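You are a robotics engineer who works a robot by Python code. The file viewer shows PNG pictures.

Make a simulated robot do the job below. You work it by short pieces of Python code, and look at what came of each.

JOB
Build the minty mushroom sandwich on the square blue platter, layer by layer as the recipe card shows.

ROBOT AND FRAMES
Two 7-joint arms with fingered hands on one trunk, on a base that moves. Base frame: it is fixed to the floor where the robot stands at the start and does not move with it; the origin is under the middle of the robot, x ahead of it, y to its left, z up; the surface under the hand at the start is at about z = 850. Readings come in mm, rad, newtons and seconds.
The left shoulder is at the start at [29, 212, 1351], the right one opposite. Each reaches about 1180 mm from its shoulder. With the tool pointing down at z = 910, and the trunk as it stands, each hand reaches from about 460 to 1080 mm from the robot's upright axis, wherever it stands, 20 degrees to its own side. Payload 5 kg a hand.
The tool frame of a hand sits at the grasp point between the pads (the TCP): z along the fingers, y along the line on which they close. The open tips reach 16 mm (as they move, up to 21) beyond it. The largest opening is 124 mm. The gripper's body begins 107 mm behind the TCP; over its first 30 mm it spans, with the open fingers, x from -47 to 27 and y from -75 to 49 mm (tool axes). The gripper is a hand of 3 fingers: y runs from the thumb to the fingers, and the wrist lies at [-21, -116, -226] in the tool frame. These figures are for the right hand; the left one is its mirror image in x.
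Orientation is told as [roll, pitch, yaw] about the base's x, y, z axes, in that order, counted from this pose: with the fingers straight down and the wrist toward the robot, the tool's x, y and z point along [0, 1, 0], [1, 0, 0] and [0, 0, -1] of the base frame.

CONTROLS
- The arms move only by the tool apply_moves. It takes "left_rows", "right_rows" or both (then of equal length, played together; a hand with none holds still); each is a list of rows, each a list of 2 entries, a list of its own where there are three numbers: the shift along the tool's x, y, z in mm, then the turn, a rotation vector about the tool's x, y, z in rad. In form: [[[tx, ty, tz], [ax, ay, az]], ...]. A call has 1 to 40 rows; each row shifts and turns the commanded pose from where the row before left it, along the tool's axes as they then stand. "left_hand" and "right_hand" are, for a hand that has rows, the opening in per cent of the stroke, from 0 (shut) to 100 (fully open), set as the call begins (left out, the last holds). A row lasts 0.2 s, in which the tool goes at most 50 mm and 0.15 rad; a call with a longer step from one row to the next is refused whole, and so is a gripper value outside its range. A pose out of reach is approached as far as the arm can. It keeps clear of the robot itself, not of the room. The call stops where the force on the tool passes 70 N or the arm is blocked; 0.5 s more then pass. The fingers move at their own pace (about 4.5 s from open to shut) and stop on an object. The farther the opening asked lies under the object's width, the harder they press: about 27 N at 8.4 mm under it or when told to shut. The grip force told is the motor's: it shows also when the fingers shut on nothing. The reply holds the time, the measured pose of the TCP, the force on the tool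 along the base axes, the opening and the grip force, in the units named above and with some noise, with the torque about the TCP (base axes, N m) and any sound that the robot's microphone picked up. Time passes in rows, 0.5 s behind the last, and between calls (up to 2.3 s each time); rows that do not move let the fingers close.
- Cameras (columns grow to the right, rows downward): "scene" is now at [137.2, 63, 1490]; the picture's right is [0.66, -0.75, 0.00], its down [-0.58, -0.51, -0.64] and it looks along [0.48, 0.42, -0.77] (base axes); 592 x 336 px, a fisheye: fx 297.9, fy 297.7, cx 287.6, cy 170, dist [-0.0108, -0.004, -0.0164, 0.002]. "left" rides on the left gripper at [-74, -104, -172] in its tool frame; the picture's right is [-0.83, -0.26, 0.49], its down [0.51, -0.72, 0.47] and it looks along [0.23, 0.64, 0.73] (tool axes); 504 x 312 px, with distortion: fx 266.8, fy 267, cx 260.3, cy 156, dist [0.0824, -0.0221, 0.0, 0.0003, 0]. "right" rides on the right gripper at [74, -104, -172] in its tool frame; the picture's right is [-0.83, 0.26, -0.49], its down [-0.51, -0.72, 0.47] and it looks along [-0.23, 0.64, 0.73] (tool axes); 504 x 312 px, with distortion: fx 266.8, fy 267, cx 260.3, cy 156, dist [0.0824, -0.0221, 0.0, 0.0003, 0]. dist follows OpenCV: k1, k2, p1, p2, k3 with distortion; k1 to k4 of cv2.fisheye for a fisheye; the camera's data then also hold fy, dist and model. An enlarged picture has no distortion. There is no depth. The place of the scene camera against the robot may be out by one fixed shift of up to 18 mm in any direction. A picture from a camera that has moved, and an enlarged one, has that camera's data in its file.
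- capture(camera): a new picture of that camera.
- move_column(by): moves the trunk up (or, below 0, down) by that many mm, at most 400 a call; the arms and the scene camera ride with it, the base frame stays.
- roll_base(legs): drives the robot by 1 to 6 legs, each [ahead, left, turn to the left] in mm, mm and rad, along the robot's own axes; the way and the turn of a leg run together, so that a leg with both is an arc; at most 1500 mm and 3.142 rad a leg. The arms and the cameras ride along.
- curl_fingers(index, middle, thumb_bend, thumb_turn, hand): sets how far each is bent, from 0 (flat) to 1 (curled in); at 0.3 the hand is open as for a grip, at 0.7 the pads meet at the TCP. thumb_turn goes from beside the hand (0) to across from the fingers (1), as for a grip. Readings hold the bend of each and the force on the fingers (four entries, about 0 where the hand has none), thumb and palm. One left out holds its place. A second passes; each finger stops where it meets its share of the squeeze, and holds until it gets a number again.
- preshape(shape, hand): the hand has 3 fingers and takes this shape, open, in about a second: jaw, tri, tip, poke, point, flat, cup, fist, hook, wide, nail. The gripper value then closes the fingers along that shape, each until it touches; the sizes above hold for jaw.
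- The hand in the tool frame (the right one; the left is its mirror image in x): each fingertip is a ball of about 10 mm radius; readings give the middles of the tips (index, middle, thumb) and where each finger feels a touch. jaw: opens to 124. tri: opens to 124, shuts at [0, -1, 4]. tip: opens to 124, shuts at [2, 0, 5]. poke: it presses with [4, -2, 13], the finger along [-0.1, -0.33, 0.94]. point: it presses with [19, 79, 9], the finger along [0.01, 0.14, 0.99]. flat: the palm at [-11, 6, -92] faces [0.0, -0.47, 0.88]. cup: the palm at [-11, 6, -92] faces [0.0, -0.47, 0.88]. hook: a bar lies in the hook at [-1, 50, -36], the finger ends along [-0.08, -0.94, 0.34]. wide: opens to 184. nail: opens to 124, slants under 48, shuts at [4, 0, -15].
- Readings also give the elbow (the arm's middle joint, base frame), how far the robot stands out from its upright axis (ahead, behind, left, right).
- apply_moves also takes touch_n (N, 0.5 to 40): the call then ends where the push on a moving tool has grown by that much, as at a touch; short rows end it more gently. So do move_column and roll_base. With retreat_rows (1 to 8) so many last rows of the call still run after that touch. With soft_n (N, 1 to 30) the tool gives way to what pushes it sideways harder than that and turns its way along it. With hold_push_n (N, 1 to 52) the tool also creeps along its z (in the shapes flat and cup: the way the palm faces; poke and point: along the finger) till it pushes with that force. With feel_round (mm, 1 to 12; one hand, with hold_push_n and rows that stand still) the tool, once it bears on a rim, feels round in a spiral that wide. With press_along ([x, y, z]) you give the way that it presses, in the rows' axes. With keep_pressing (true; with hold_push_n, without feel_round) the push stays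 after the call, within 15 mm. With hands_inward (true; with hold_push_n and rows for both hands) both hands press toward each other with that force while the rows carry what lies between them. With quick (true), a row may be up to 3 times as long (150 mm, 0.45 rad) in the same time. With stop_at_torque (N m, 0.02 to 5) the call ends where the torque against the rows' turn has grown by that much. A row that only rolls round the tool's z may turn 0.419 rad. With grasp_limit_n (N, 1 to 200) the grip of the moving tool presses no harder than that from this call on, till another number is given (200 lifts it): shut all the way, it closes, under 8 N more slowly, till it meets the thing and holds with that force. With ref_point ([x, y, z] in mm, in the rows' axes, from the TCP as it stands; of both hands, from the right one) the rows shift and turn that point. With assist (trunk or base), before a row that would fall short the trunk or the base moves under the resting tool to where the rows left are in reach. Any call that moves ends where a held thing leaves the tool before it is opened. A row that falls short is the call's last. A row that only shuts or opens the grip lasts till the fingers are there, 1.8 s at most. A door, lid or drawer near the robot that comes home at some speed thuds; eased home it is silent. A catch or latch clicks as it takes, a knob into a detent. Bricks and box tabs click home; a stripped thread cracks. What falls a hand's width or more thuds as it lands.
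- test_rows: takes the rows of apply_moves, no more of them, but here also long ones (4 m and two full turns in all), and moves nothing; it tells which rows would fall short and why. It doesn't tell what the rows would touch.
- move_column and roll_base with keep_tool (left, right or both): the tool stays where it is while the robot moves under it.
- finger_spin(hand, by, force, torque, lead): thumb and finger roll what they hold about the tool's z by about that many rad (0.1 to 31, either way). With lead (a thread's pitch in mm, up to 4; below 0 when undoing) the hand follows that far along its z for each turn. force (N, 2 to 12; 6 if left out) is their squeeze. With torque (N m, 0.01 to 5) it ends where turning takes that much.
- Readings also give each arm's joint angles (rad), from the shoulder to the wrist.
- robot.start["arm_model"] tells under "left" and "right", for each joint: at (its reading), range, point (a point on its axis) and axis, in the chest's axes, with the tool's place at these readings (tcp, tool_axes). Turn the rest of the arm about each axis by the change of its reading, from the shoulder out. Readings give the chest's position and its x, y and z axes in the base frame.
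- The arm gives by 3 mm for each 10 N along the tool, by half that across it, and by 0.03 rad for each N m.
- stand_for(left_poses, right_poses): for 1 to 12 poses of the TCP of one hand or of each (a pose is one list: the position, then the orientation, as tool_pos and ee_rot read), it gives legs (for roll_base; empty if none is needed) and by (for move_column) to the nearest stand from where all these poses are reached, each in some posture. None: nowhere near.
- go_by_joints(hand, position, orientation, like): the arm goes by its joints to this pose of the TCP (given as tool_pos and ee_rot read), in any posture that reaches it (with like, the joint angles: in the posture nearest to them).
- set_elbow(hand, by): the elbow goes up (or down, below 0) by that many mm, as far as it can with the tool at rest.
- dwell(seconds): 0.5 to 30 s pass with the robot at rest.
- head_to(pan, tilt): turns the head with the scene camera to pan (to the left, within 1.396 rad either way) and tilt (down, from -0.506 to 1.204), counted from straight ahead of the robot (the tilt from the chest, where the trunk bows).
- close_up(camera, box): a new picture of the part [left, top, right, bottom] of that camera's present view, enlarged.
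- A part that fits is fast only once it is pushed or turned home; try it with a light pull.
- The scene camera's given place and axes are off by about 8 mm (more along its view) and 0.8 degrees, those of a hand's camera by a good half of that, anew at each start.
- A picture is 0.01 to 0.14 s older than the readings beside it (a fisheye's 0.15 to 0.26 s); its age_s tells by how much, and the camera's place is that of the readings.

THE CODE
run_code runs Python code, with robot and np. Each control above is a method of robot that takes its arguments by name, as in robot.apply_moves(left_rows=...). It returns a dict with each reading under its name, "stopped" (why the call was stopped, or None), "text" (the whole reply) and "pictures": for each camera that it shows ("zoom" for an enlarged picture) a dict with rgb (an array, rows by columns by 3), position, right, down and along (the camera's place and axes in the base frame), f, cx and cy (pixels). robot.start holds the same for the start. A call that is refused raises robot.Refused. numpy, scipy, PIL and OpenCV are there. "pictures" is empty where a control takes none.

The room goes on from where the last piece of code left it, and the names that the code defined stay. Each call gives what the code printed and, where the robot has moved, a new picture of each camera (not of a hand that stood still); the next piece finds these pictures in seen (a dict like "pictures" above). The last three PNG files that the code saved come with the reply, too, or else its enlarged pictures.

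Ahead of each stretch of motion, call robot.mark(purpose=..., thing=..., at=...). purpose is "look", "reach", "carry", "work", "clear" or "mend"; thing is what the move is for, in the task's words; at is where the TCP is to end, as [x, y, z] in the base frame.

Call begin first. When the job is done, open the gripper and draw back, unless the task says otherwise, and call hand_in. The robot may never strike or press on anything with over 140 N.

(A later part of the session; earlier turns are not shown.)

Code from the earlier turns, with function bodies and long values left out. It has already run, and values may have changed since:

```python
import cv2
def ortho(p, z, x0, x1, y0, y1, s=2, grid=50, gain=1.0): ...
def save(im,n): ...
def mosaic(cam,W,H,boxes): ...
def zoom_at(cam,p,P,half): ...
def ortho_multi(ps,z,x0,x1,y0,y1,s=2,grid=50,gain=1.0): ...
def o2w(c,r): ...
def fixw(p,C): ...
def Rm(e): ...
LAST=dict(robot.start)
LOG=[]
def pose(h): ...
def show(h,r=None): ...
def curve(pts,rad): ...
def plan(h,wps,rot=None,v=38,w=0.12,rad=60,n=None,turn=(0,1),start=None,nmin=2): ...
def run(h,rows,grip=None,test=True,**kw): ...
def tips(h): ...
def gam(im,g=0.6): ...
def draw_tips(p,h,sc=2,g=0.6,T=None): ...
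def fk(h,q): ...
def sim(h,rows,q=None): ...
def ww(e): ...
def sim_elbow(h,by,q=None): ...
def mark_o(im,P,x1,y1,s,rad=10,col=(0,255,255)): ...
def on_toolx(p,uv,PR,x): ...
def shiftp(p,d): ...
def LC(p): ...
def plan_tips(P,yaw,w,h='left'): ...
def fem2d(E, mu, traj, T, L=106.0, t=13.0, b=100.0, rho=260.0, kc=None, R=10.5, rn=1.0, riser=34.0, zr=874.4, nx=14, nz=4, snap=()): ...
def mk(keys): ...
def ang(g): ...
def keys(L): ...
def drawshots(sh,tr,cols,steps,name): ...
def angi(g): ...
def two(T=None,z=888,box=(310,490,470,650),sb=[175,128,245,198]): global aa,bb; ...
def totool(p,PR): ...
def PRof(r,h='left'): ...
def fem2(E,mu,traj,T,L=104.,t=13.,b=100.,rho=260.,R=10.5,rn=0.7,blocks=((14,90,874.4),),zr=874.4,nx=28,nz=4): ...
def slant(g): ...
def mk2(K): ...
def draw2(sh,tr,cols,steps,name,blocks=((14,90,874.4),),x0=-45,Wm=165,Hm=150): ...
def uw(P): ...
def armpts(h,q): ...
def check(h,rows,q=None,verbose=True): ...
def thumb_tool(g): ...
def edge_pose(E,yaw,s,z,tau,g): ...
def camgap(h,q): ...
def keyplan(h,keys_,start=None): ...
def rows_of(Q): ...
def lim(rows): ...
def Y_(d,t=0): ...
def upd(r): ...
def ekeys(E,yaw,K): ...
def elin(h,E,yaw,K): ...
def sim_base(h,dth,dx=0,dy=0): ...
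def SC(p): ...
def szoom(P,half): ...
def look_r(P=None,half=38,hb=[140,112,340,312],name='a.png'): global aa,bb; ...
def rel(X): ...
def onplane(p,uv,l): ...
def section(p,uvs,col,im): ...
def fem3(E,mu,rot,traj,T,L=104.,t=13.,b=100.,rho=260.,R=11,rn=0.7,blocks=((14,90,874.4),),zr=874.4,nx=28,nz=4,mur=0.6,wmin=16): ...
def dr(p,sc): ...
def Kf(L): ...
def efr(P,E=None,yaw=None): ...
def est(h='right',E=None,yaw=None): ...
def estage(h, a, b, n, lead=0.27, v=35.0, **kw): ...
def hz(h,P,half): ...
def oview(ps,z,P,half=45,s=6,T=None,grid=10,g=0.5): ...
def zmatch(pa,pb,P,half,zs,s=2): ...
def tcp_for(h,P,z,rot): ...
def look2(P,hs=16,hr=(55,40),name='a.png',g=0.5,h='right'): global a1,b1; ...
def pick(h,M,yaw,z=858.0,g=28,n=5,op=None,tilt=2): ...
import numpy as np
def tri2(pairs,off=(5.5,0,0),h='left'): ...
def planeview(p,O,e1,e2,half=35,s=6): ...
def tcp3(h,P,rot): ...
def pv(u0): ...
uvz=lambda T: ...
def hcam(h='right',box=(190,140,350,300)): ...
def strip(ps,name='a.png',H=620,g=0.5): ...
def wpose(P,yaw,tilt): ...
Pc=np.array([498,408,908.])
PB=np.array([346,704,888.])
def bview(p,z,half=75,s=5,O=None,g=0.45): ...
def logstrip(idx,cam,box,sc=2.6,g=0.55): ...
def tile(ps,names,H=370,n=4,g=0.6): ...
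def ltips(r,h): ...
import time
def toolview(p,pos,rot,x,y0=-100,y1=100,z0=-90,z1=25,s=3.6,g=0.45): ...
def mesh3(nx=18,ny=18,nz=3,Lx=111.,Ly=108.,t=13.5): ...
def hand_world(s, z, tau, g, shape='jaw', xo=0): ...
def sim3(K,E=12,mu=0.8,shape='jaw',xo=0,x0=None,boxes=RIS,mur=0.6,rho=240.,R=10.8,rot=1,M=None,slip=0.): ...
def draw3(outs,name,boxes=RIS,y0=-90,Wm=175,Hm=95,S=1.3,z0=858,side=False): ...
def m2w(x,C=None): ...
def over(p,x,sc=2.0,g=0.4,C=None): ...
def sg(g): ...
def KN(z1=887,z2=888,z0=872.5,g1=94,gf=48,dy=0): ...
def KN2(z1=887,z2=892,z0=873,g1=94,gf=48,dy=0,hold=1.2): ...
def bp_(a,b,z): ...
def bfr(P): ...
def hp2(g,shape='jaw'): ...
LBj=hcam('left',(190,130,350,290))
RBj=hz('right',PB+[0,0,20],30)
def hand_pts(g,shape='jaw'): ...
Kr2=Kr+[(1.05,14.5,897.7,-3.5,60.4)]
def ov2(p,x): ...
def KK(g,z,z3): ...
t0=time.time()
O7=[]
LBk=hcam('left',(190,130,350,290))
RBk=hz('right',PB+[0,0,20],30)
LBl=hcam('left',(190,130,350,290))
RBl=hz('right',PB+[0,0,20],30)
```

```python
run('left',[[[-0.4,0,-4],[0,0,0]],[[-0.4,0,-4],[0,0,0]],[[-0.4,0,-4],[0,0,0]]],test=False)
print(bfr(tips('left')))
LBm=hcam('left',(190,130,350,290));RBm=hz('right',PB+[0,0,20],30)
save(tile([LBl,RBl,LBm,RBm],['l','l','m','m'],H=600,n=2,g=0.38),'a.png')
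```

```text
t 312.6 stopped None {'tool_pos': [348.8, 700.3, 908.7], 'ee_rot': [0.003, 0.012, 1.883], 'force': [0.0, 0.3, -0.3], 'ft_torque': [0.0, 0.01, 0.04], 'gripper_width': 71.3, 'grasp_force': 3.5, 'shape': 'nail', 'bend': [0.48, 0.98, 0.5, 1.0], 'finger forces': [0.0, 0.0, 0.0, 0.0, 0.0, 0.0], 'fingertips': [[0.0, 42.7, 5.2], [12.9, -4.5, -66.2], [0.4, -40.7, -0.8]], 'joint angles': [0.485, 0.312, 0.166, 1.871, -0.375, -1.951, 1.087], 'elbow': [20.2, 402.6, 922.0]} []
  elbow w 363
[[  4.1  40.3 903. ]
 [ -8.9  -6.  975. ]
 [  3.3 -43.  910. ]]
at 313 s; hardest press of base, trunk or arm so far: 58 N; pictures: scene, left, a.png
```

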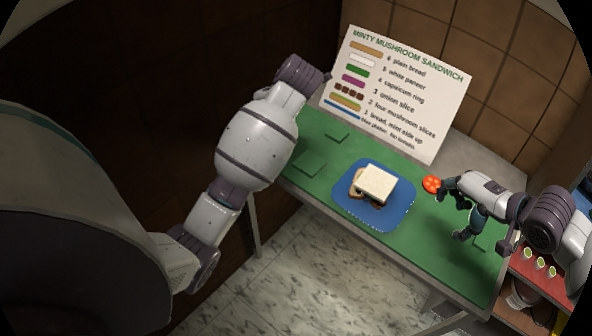

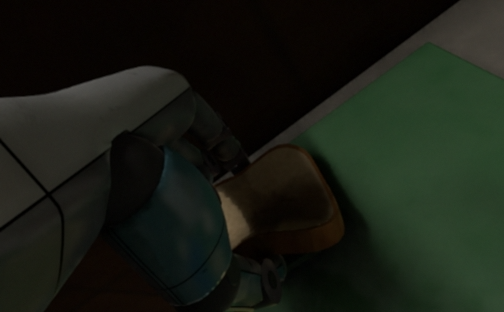

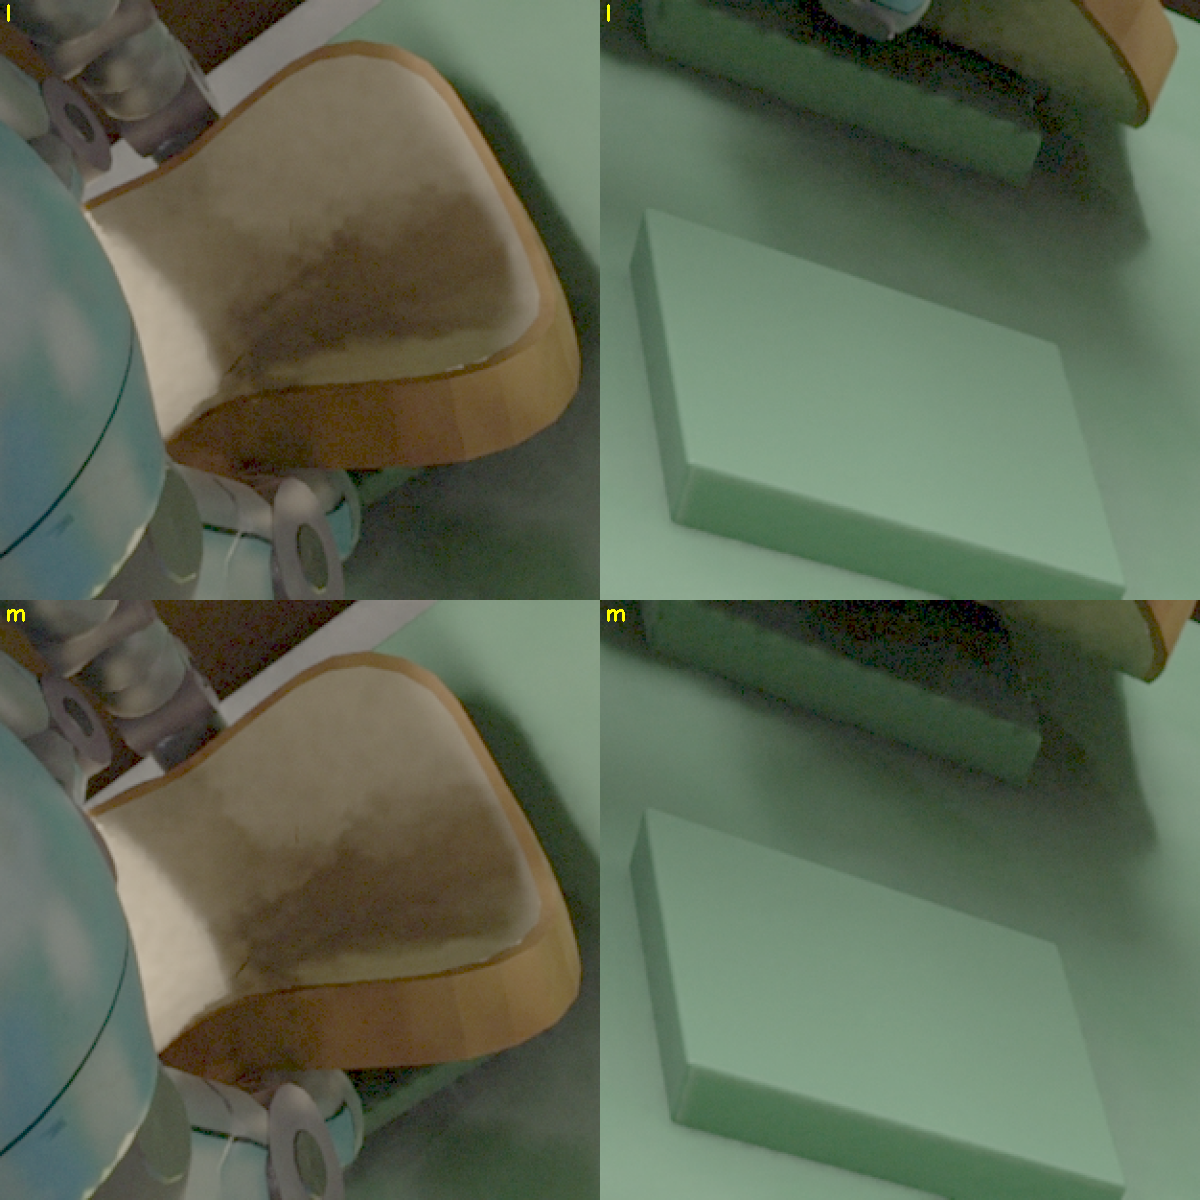

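```python
robot.mark(purpose='carry',thing='plain bread',at=[497,408,950])
run('left',[[[0,0,-6],[0,0,0]],[[0,0,-6],[0,0,0]]],test=False,grasp_limit_n=4.5)
print(bfr(tips('left')))
LBn=hcam('left',(190,130,350,290));RBn=hz('right',PB+[0,0,20],30)
A=tile([LBm,LBn],['m','n'],H=700,n=2,g=0.38);save(A,'a.png')
g0=cv2.cvtColor(gam(LBm['rgb'],0.4),cv2.COLOR_RGB2GRAY);g1=cv2.cvtColor(gam(LBn['rgb'],0.4),cv2.COLOR_RGB2GRAY)
save(cv2.resize(np.clip(np.dstack([g0,g1,g1])*1.5,0,255).astype(np.uint8),None,fx=2.5,fy=2.5,interpolation=cv2.INTER_CUBIC),'b.png')
p,R=pose('left')
for yw in [116,100,90,26]:
    k=[(3,p+[15,-32,18],Y_(108+(yw-108)*0.1,-0.8)),(8,[430,540,968],Y_(108+(yw-108)*0.58,-0.8)),(13,[494,412,968],Y_(yw,-0.8)),(15,[496,407,958],Y_(yw,-0.8))]
    rows=keyplan('left',k);check('left',rows);print(yw,lim(rows),robot.test_rows(left_rows=rows)['text'][:400])
```

```text
t 313.4 stopped None {'tool_pos': [348.4, 700.6, 921.8], 'ee_rot': [0.003, 0.012, 1.883], 'force': [-0.3, -0.1, -0.1], 'ft_torque': [0.0, -0.02, 0.0], 'gripper_width': 71.3, 'grasp_force': 4.2, 'shape': 'nail', 'bend': [0.48, 0.99, 0.5, 1.0], 'finger forces': [0.0, 0.1, 0.0, 0.1, 0.0, 0.0], 'fingertips': [[-0.3, 41.7, 5.5], [11.0, -4.2, -67.1], [-0.2, -39.2, -0.6]], 'joint angles': [0.499, 0.316, 0.166, 1.881, -0.377, -1.974, 1.075], 'elbow': [24.4, 404.8, 922.4]} []
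  elbow w 363
[[  4.1  39.7 915.8]
 [ -7.2  -5.3 989. ]
 [  3.6 -41.1 922.9]]
left 15 rows; max w elbow/fore/mid/wrist [362. 379. 385. 390.] end w [181. 142. 105.  67.] min y [267. 280. 289. 297.] min z [ 923.  978. 1065. 1152.] max u [262. 387. 494. 601.] 
   end q [ 0.66 -0.04 -0.27  1.85 -0.76 -2.33  1.37] max|q6| 2.34 elbow [165. 267. 929.]
116 (np.float64(36.4), np.float64(0.016)) every row is in reach
left fingertips at the last pose, as now bent (base frame): [[478.0, 446.0, 952.0], [487.0, 400.0, 1025.0], [514.0, 373.0, 958.0]]
left 15 rows; max w elbow/fore/mid/wrist [362. 379. 385. 391.] end w [210. 165. 120.  76.] min y [287. 293. 293. 293.] min z [ 920.  978. 1065. 1152.] max u [246. 366. 468. 570.] 
   end q [ 0.62  0.02 -0.31  1.94 -0.65 -2.23  1.21] max|q6| 2.24 elbow [139. 287. 920.]
100 (np.float64(36.4), np.float64(0.016)) every row is in reach
left fingertips at the last pose, as now bent (base frame): [[489.0, 449.0, 952.0], [485.0, 403.0, 1025.0], [503.0, 370.0, 958.0]]
left 15 rows; max w elbow/fore/mid/wrist [362. 380. 385. 391.] end w [228. 181. 133.  86.] min y [300. 303. 299. 295.] min z [ 916.  978. 1065. 1152.] max u [236. 354. 454. 564.] 
   end q [ 0.59  0.06 -0.32  1.99 -0.56 -2.16  1.11] max|q6| 2.18 elbow [123. 300. 916.]
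90 (np.float64(36.4), np.float64(0.035)) every row is in reach
left fingertips at the last pose, as now bent (base frame): [[497.0, 450.0, 952.0], [485.0, 405.0, 1025.0], [497.0, 369.0, 958.0]]
left 15 rows; max w elbow/fore/mid/wrist [365. 381. 386. 392.] end w [349. 304. 250. 196.] min y [393. 398. 388. 377.] min z [ 918.  977. 1065. 1152.] max u [188. 317. 439. 561.] 
   end q [ 0.5   0.31 -0.23  2.15  0.17 -1.72  0.41] max|q6| 1.98 elbow [ 32. 393. 918.]
26 (np.float64(36.4), np.float64(0.159)) every row is in reach
left fingertips at the last pose, as now bent (base frame): [[534.0, 426.0, 952.0], [489.0, 417.0, 1024.0], [462.0, 391.0, 958.0]]
at 313 s; hardest press of base, trunk or arm so far: 58 N; pictures: scene, left, a.png, b.png
```

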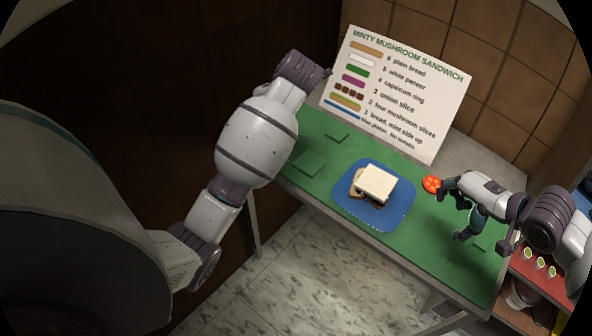

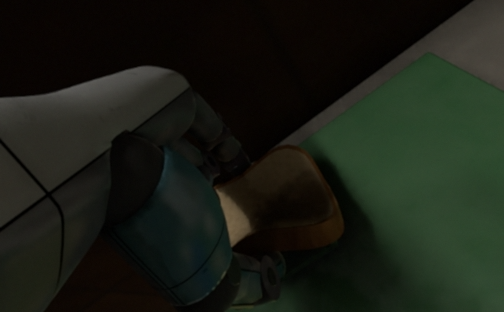

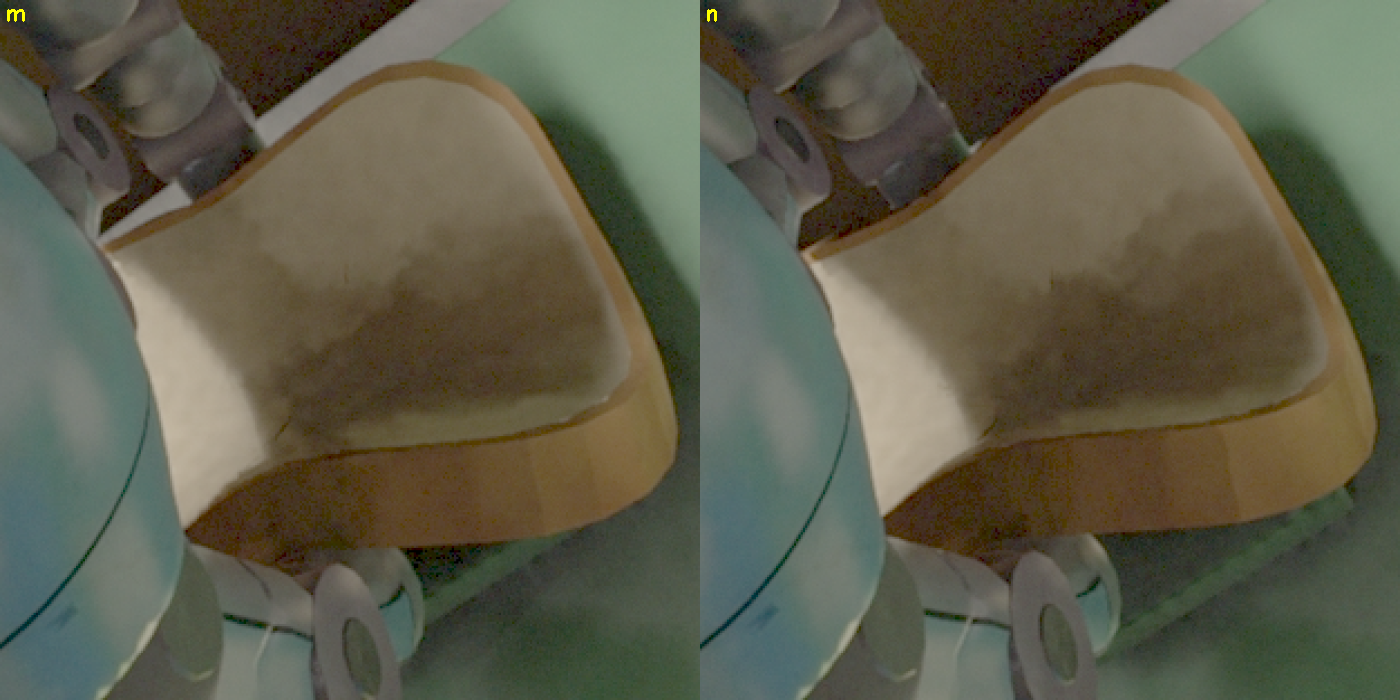

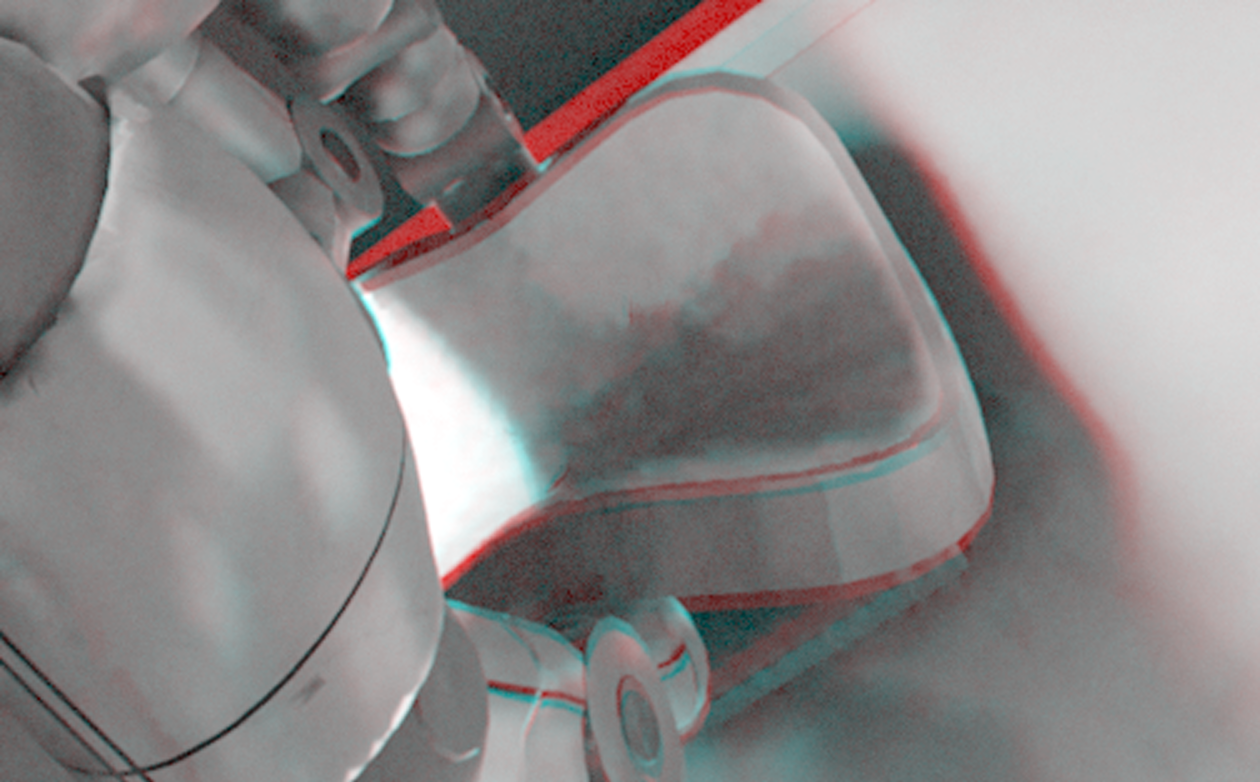

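```python
p,R=pose('left');yw=28
k=[(3,p+[12,-26,10],Y_(108+(yw-108)*0.11,-0.8)),(9,[428,545,961],Y_(108+(yw-108)*0.56,-0.8)),(15,[492,424,966],Y_(yw+4,-0.8)),(17,[499,410,962],Y_(yw,-0.8))]
rows=keyplan('left',k);check('left',rows);print(lim(rows))
run('left',rows)
LBo=hcam('left',(190,130,350,290));RBo=hz('right',[497,408,935],52);SBo=szoom(np.array([497,408,935.]),34)
save(tile([LBn,LBo],['n','o'],H=500,n=2,g=0.45),'a.png')
save(tile([SBo,RBo],['s','r'],H=750,n=2,g=0.5),'b.png')
```

```text
left 17 rows; max w elbow/fore/mid/wrist [366. 382. 388. 393.] end w [347. 301. 247. 194.] min y [393. 398. 387. 376.] min z [ 916.  976. 1063. 1150.] max u [189. 316. 438. 560.] 
   end q [ 0.51  0.31 -0.24  2.15  0.14 -1.74  0.43] max|q6| 1.97 elbow [ 38. 393. 919.]
(np.float64(28.5), np.float64(0.118))
t 317.3 stopped None {'tool_pos': [499.1, 408.8, 962.8], 'ee_rot': [-0.002, 0.007, 0.489], 'force': [0.6, 0.0, -0.2], 'ft_torque': [0.0, -0.03, 0.0], 'gripper_width': 71.7, 'grasp_force': 4.3, 'shape': 'nail', 'bend': [0.48, 0.99, 0.5, 1.0], 'finger forces': [0.0, 0.0, 0.0, 0.1, 0.0, 0.0], 'fingertips': [[-0.3, 41.7, 5.5], [12.4, -3.6, -67.4], [-0.2, -39.2, -0.6]], 'joint angles': [0.504, 0.304, -0.232, 2.149, 0.141, -1.731, 0.429], 'elbow': [38.4, 390.8, 917.2]} []
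  elbow w 345
at 317 s; hardest press of base, trunk or arm so far: 58 N; pictures: scene, left, a.png, b.png
```

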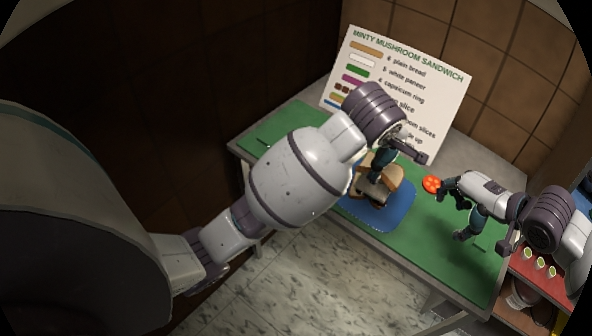

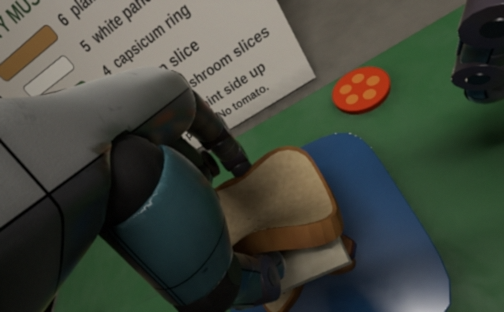

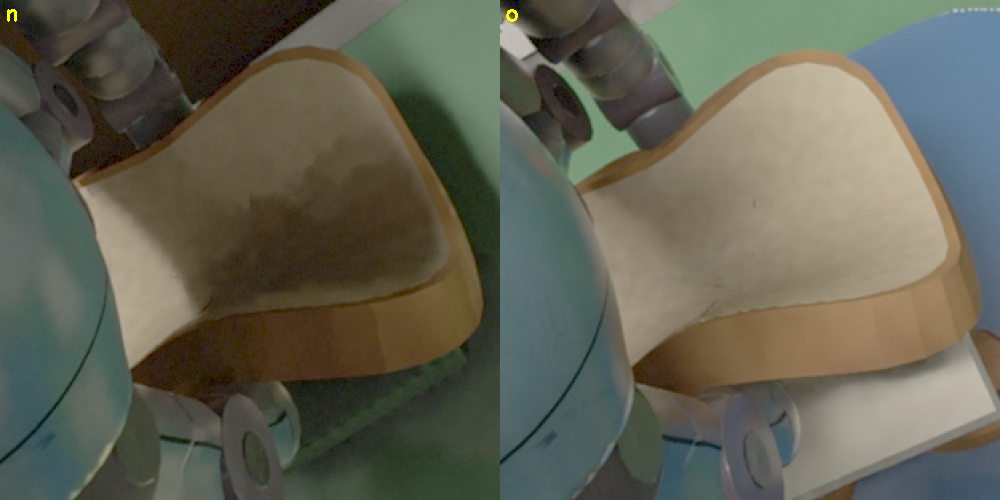

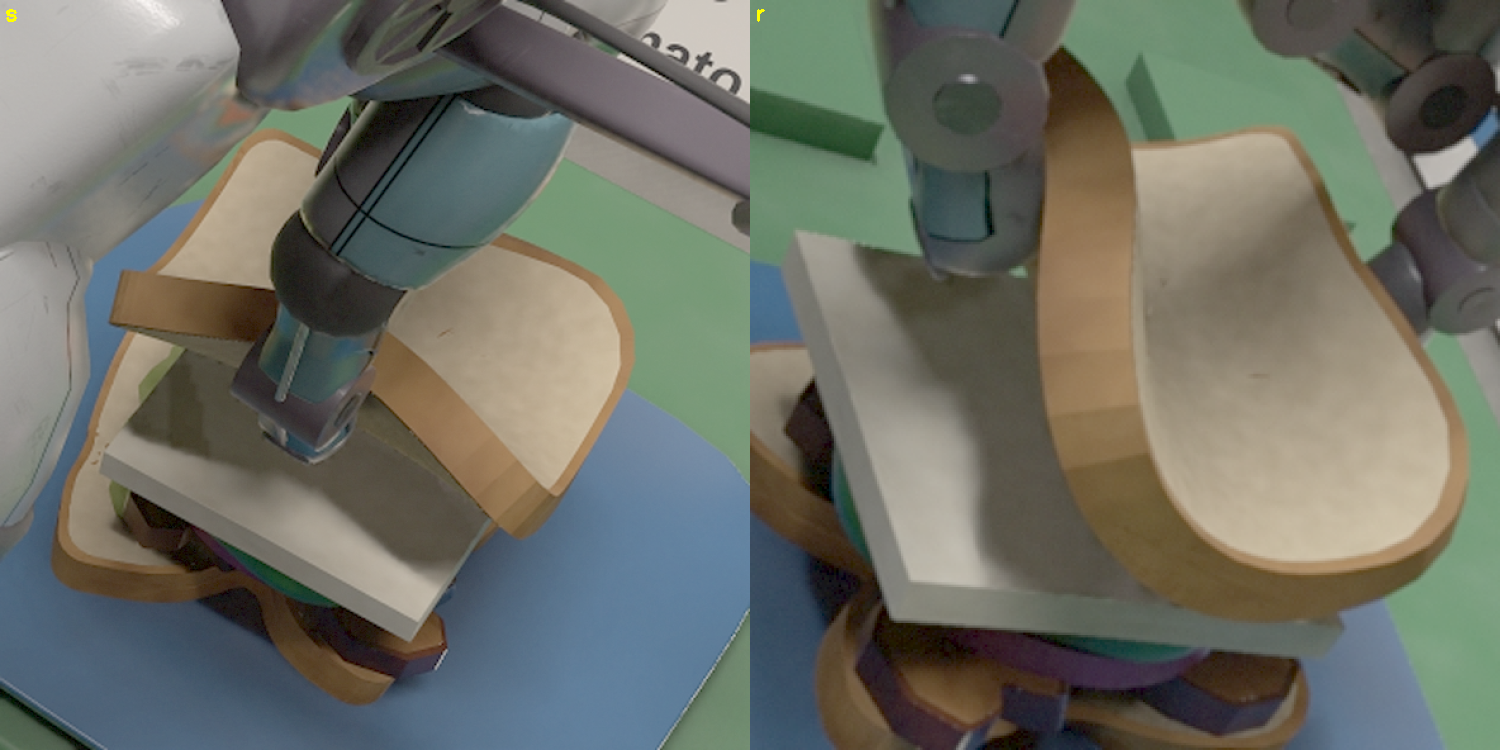

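```python
pos=LAST['left_tool_pos'];rot=LAST['left_ee_rot']
S2=dict(SBo);S2['position']=np.array(SBo['position'])+[4.5,0,0]
A=np.hstack([toolview(RBo,pos,rot,-55,y0=-60,y1=60,z0=-45,z1=55,s=6,g=0.55),toolview(S2,pos,rot,-55,y0=-60,y1=60,z0=-45,z1=55,s=6,g=0.55)])
save(A,'a.png')
save(oview([S2,RBo],960,Pc,half=75,s=5),'b.png')
```

```text
at 317 s; hardest press of base, trunk or arm so far: 58 N; pictures: a.png, b.png
```

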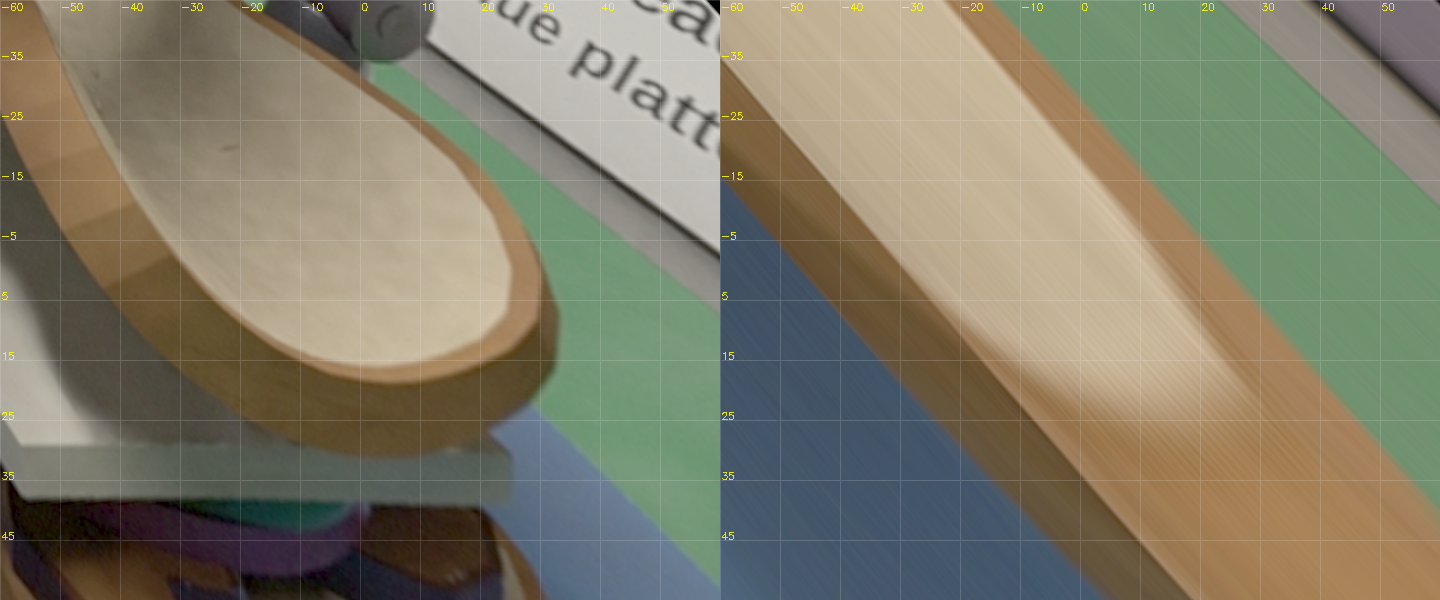

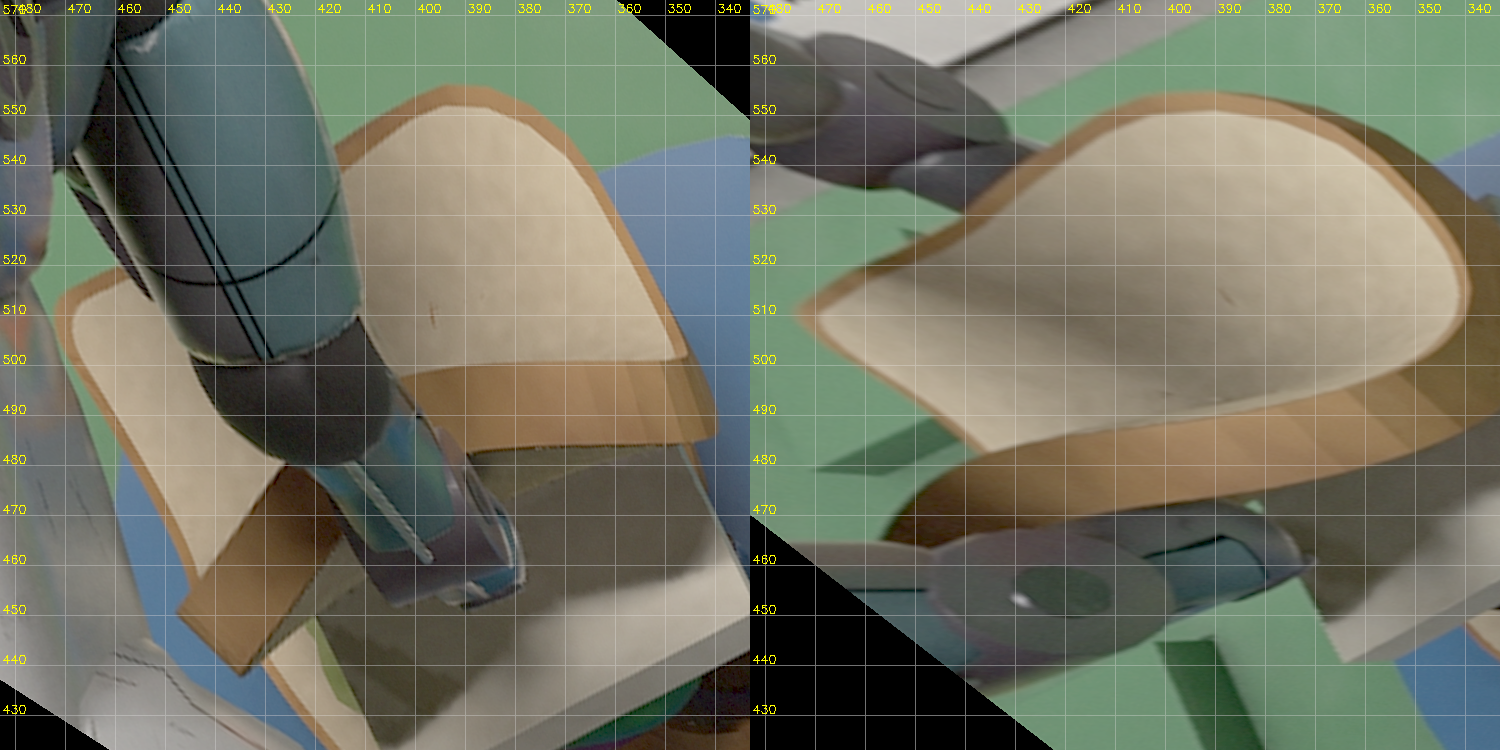

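```python
rotF=Y_(27.5,0.5)
robot.mark(purpose='carry',thing='plain bread',at=[498,411,945])
run('left',keyplan('left',[(2,[498.2,410.8,952],rotF),(4,[498.1,411,945],rotF)]))
R1=hz('right',[497,408,930],52)
robot.mark(purpose='clear',thing='plain bread',at=[498,411,936])
run('left',[[[0,0,d],[0,0,0]] for d in (1.5,1.5,1.5,1.2,1,1,0.8,0.5)],grip=120/1.24,grasp_limit_n=10)
R2=hz('right',[497,408,930],52);S3=szoom(np.array([497,408,930.]),34);L3=hcam('left',(190,130,370,310))
save(tile([R1,R2,S3,L3],['1','2','s','l'],H=600,n=2,g=0.5),'a.png')
S3c=dict(S3);S3c['position']=np.array(S3['position'])+[4.5,0,0]
save(oview([S3c,R2],934,Pc,half=85,s=4,T=tips('left')[[0,2]]),'b.png')
```

```text
t 318.4 stopped None {'tool_pos': [499.1, 413.2, 944.2], 'ee_rot': [0.001, 0.0, 0.48], 'force': [0.3, 0.2, 0.0], 'ft_torque': [0.05, 0.0, -0.02], 'gripper_width': 71.7, 'grasp_force': 4.5, 'shape': 'nail', 'bend': [0.48, 0.99, 0.5, 1.0], 'finger forces': [0.0, 0.1, 0.0, 0.1, 0.1, 0.0], 'fingertips': [[-0.3, 41.7, 5.5], [12.4, -3.6, -67.4], [-0.2, -39.2, -0.6]], 'joint angles': [0.476, 0.312, -0.234, 2.135, 0.136, -1.681, 0.422], 'elbow': [21.7, 389.6, 915.7]} []
  elbow w 350
t 320.2 stopped None {'tool_pos': [497.4, 413.1, 934.3], 'ee_rot': [0.001, 0.002, 0.48], 'force': [0.0, 0.5, 0.0], 'ft_torque': [0.0, -0.02, 0.0], 'gripper_width': 114.1, 'grasp_force': 0.0, 'shape': 'nail', 'bend': [0.32, 0.93, 0.34, 0.98], 'finger forces': [0.1, 0.1, 0.0, 0.1, 0.0, 0.1], 'fingertips': [[-0.3, 67.2, 3.5], [11.3, -3.5, -57.7], [0.1, -70.3, 3.1]], 'joint angles': [0.463, 0.312, -0.236, 2.128, 0.131, -1.66, 0.422], 'elbow': [16.1, 385.5, 913.4]} []
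  elbow w 349
at 320 s; hardest press of base, trunk or arm so far: 58 N; pictures: scene, left, a.png, b.png
```

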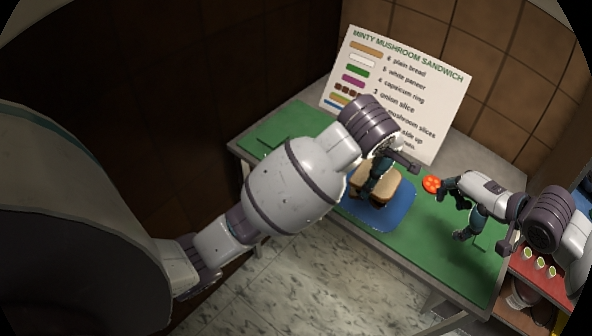

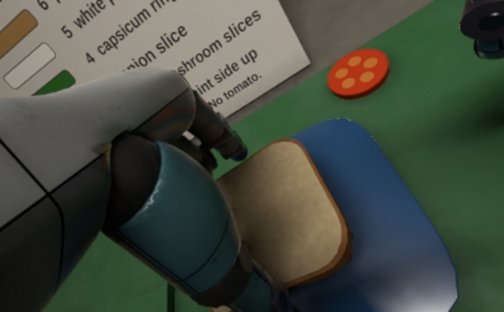

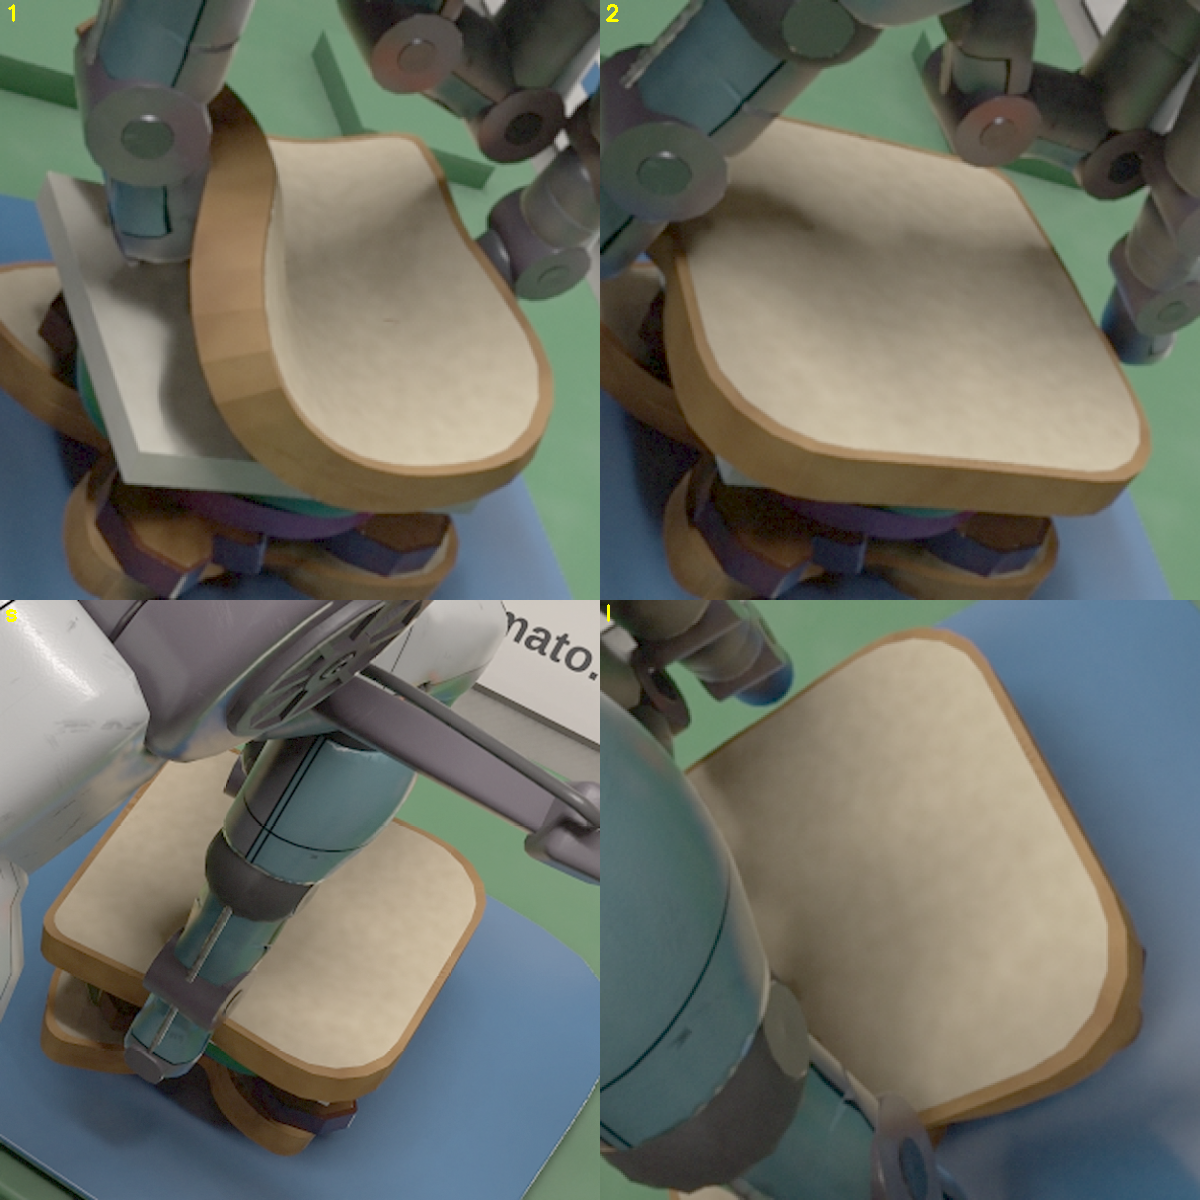

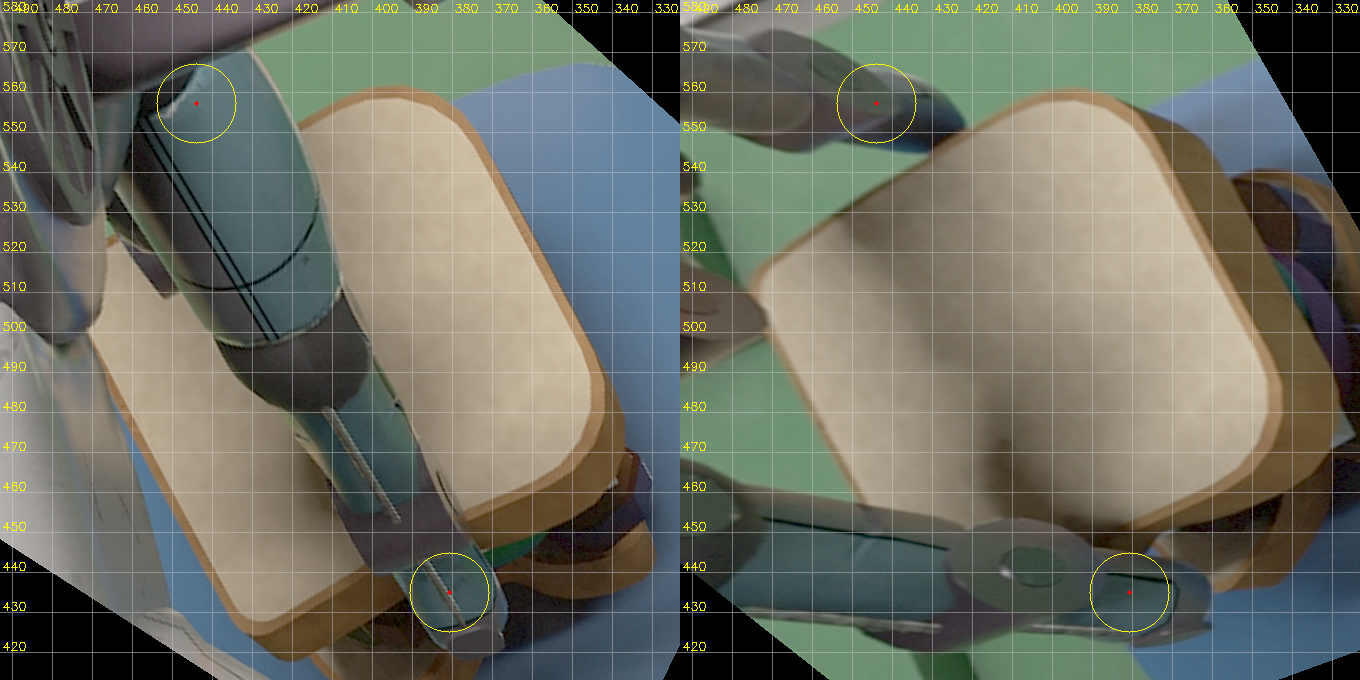

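```python
p,R=pose('left');pr,_=pose('right')
kl=[(1,p+R@[0,-2.5,-5],rotF),(4,p+R@[0,-4,-48],rotF),(10,[440,535,1040],Y_(28))]
kr=[(10,pr+[5,-45,55],Y_(72,10))]
rl=keyplan('left',kl);rr=keyplan('right',[(5,pr+[2.5,-22,28],Y_(76,10))]+kr);check('left',rl);check('right',rr)
t=robot.test_rows(left_rows=rl,right_rows=rr)['text'];print(t[:200])
assert 'every row is in reach' in t
robot.mark(purpose='clear',thing='sandwich',at=[440,535,1040])
r=upd(robot.apply_moves(left_rows=rl,right_rows=rr,right_hand=95));LOG.append(r);show('left');show('right')
S4=szoom(np.array([497,408,905.]),40);R4=hz('right',[497,408,905],44)
s=robot.capture(camera='scene')['pictures']['scene']
save(tile([S4,R4],['s','r'],H=750,n=2,g=0.55),'a.png')
S4c=dict(S4);S4c['position']=np.array(S4['position'])+[4.5,0,0]
save(oview([S4c],[934,875],Pc,half=125,s=3,grid=20),'b.png')
save(cv2.resize(gam(s['rgb']),None,fx=2.4,fy=2.4,interpolation=cv2.INTER_CUBIC),'c.png')
```

```text
left 10 rows; max w elbow/fore/mid/wrist [419. 399. 365. 330.] end w [419. 399. 365. 330.] min y [388. 393. 385. 375.] min z [ 913.  977. 1071. 1165.] max u [202. 315. 406. 498.] 
   end q [ 0.55  0.45  0.03  2.18  0.39 -1.81  0.29] max|q6| 1.81 elbow [ 18. 462. 952.]
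right 10 rows; max w elbow/fore/mid/wrist [-551. -432. -292. -151.] end w [-586. -465. -323. -182.] min y [-413. -271. -122.   27.] min z [1273. 1240. 1214. 1188.] max u [357. 433. 480. 527.] 
   end q [ 1.62  0.96 -1.63  2.2   0.93 -0.73  0.6 ] max|q6| 0.73 elbow [ 525. -413. 1294.]
every row is in reach
left fingertips at the last pose, as now bent (base frame): [[500.0, 566.0, 1037.0], [431.0, 543.0, 1097.0], [379.0, 502.0, 1037.0]]
right fingertips at the last pose, as now ben
t 322.7 stopped None {'tool_pos': [439.2, 535.1, 1040.6], 'ee_rot': [-0.001, -0.008, 0.485], 'force': [0.1, -1.0, 0.0], 'ft_torque': [0.01, -0.03, 0.01], 'gripper_width': 114.1, 'grasp_force': 0.0, 'shape': 'nail', 'bend': [0.32, 0.93, 0.34, 0.98], 'finger forces': [0.0, 0.0, 0.1, 0.0, 0.1, 0.0], 'fingertips': [[-0.3, 67.2, 3.5], [11.3, -3.5, -57.7], [0.1, -70.3, 3.1]], 'joint angles': [0.541, 0.459, 0.03, 2.185, 0.396, -1.805, 0.302], 'elbow': [12.5, 463.4, 953.9]} []
  elbow w 422
t 322.7 stopped None {'tool_pos': [554.9, 177.6, 1037.5], 'ee_rot': [0.004, -0.174, 1.257], 'force': [-0.3, 0.3, 0.0], 'ft_torque': [0.02, 0.01, 0.06], 'gripper_width': 116.3, 'grasp_force': 0.0, 'shape': 'nail', 'bend': [0.31, 0.93, 0.33, 0.98], 'finger forces': [0.0, 0.1, 0.0, 0.1, 0.1, 0.0], 'fingertips': [[0.3, 67.4, 4.2], [-12.9, -4.8, -57.4], [-0.1, -69.5, 2.9]], 'joint angles': [1.611, 0.962, -1.616, 2.194, 0.941, -0.731, 0.588], 'elbow': [522.4, -414.9, 1291.1]} []
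at 323 s; hardest press of base, trunk or arm so far: 58 N; pictures: scene, right, left, a.png, b.png, c.png
```

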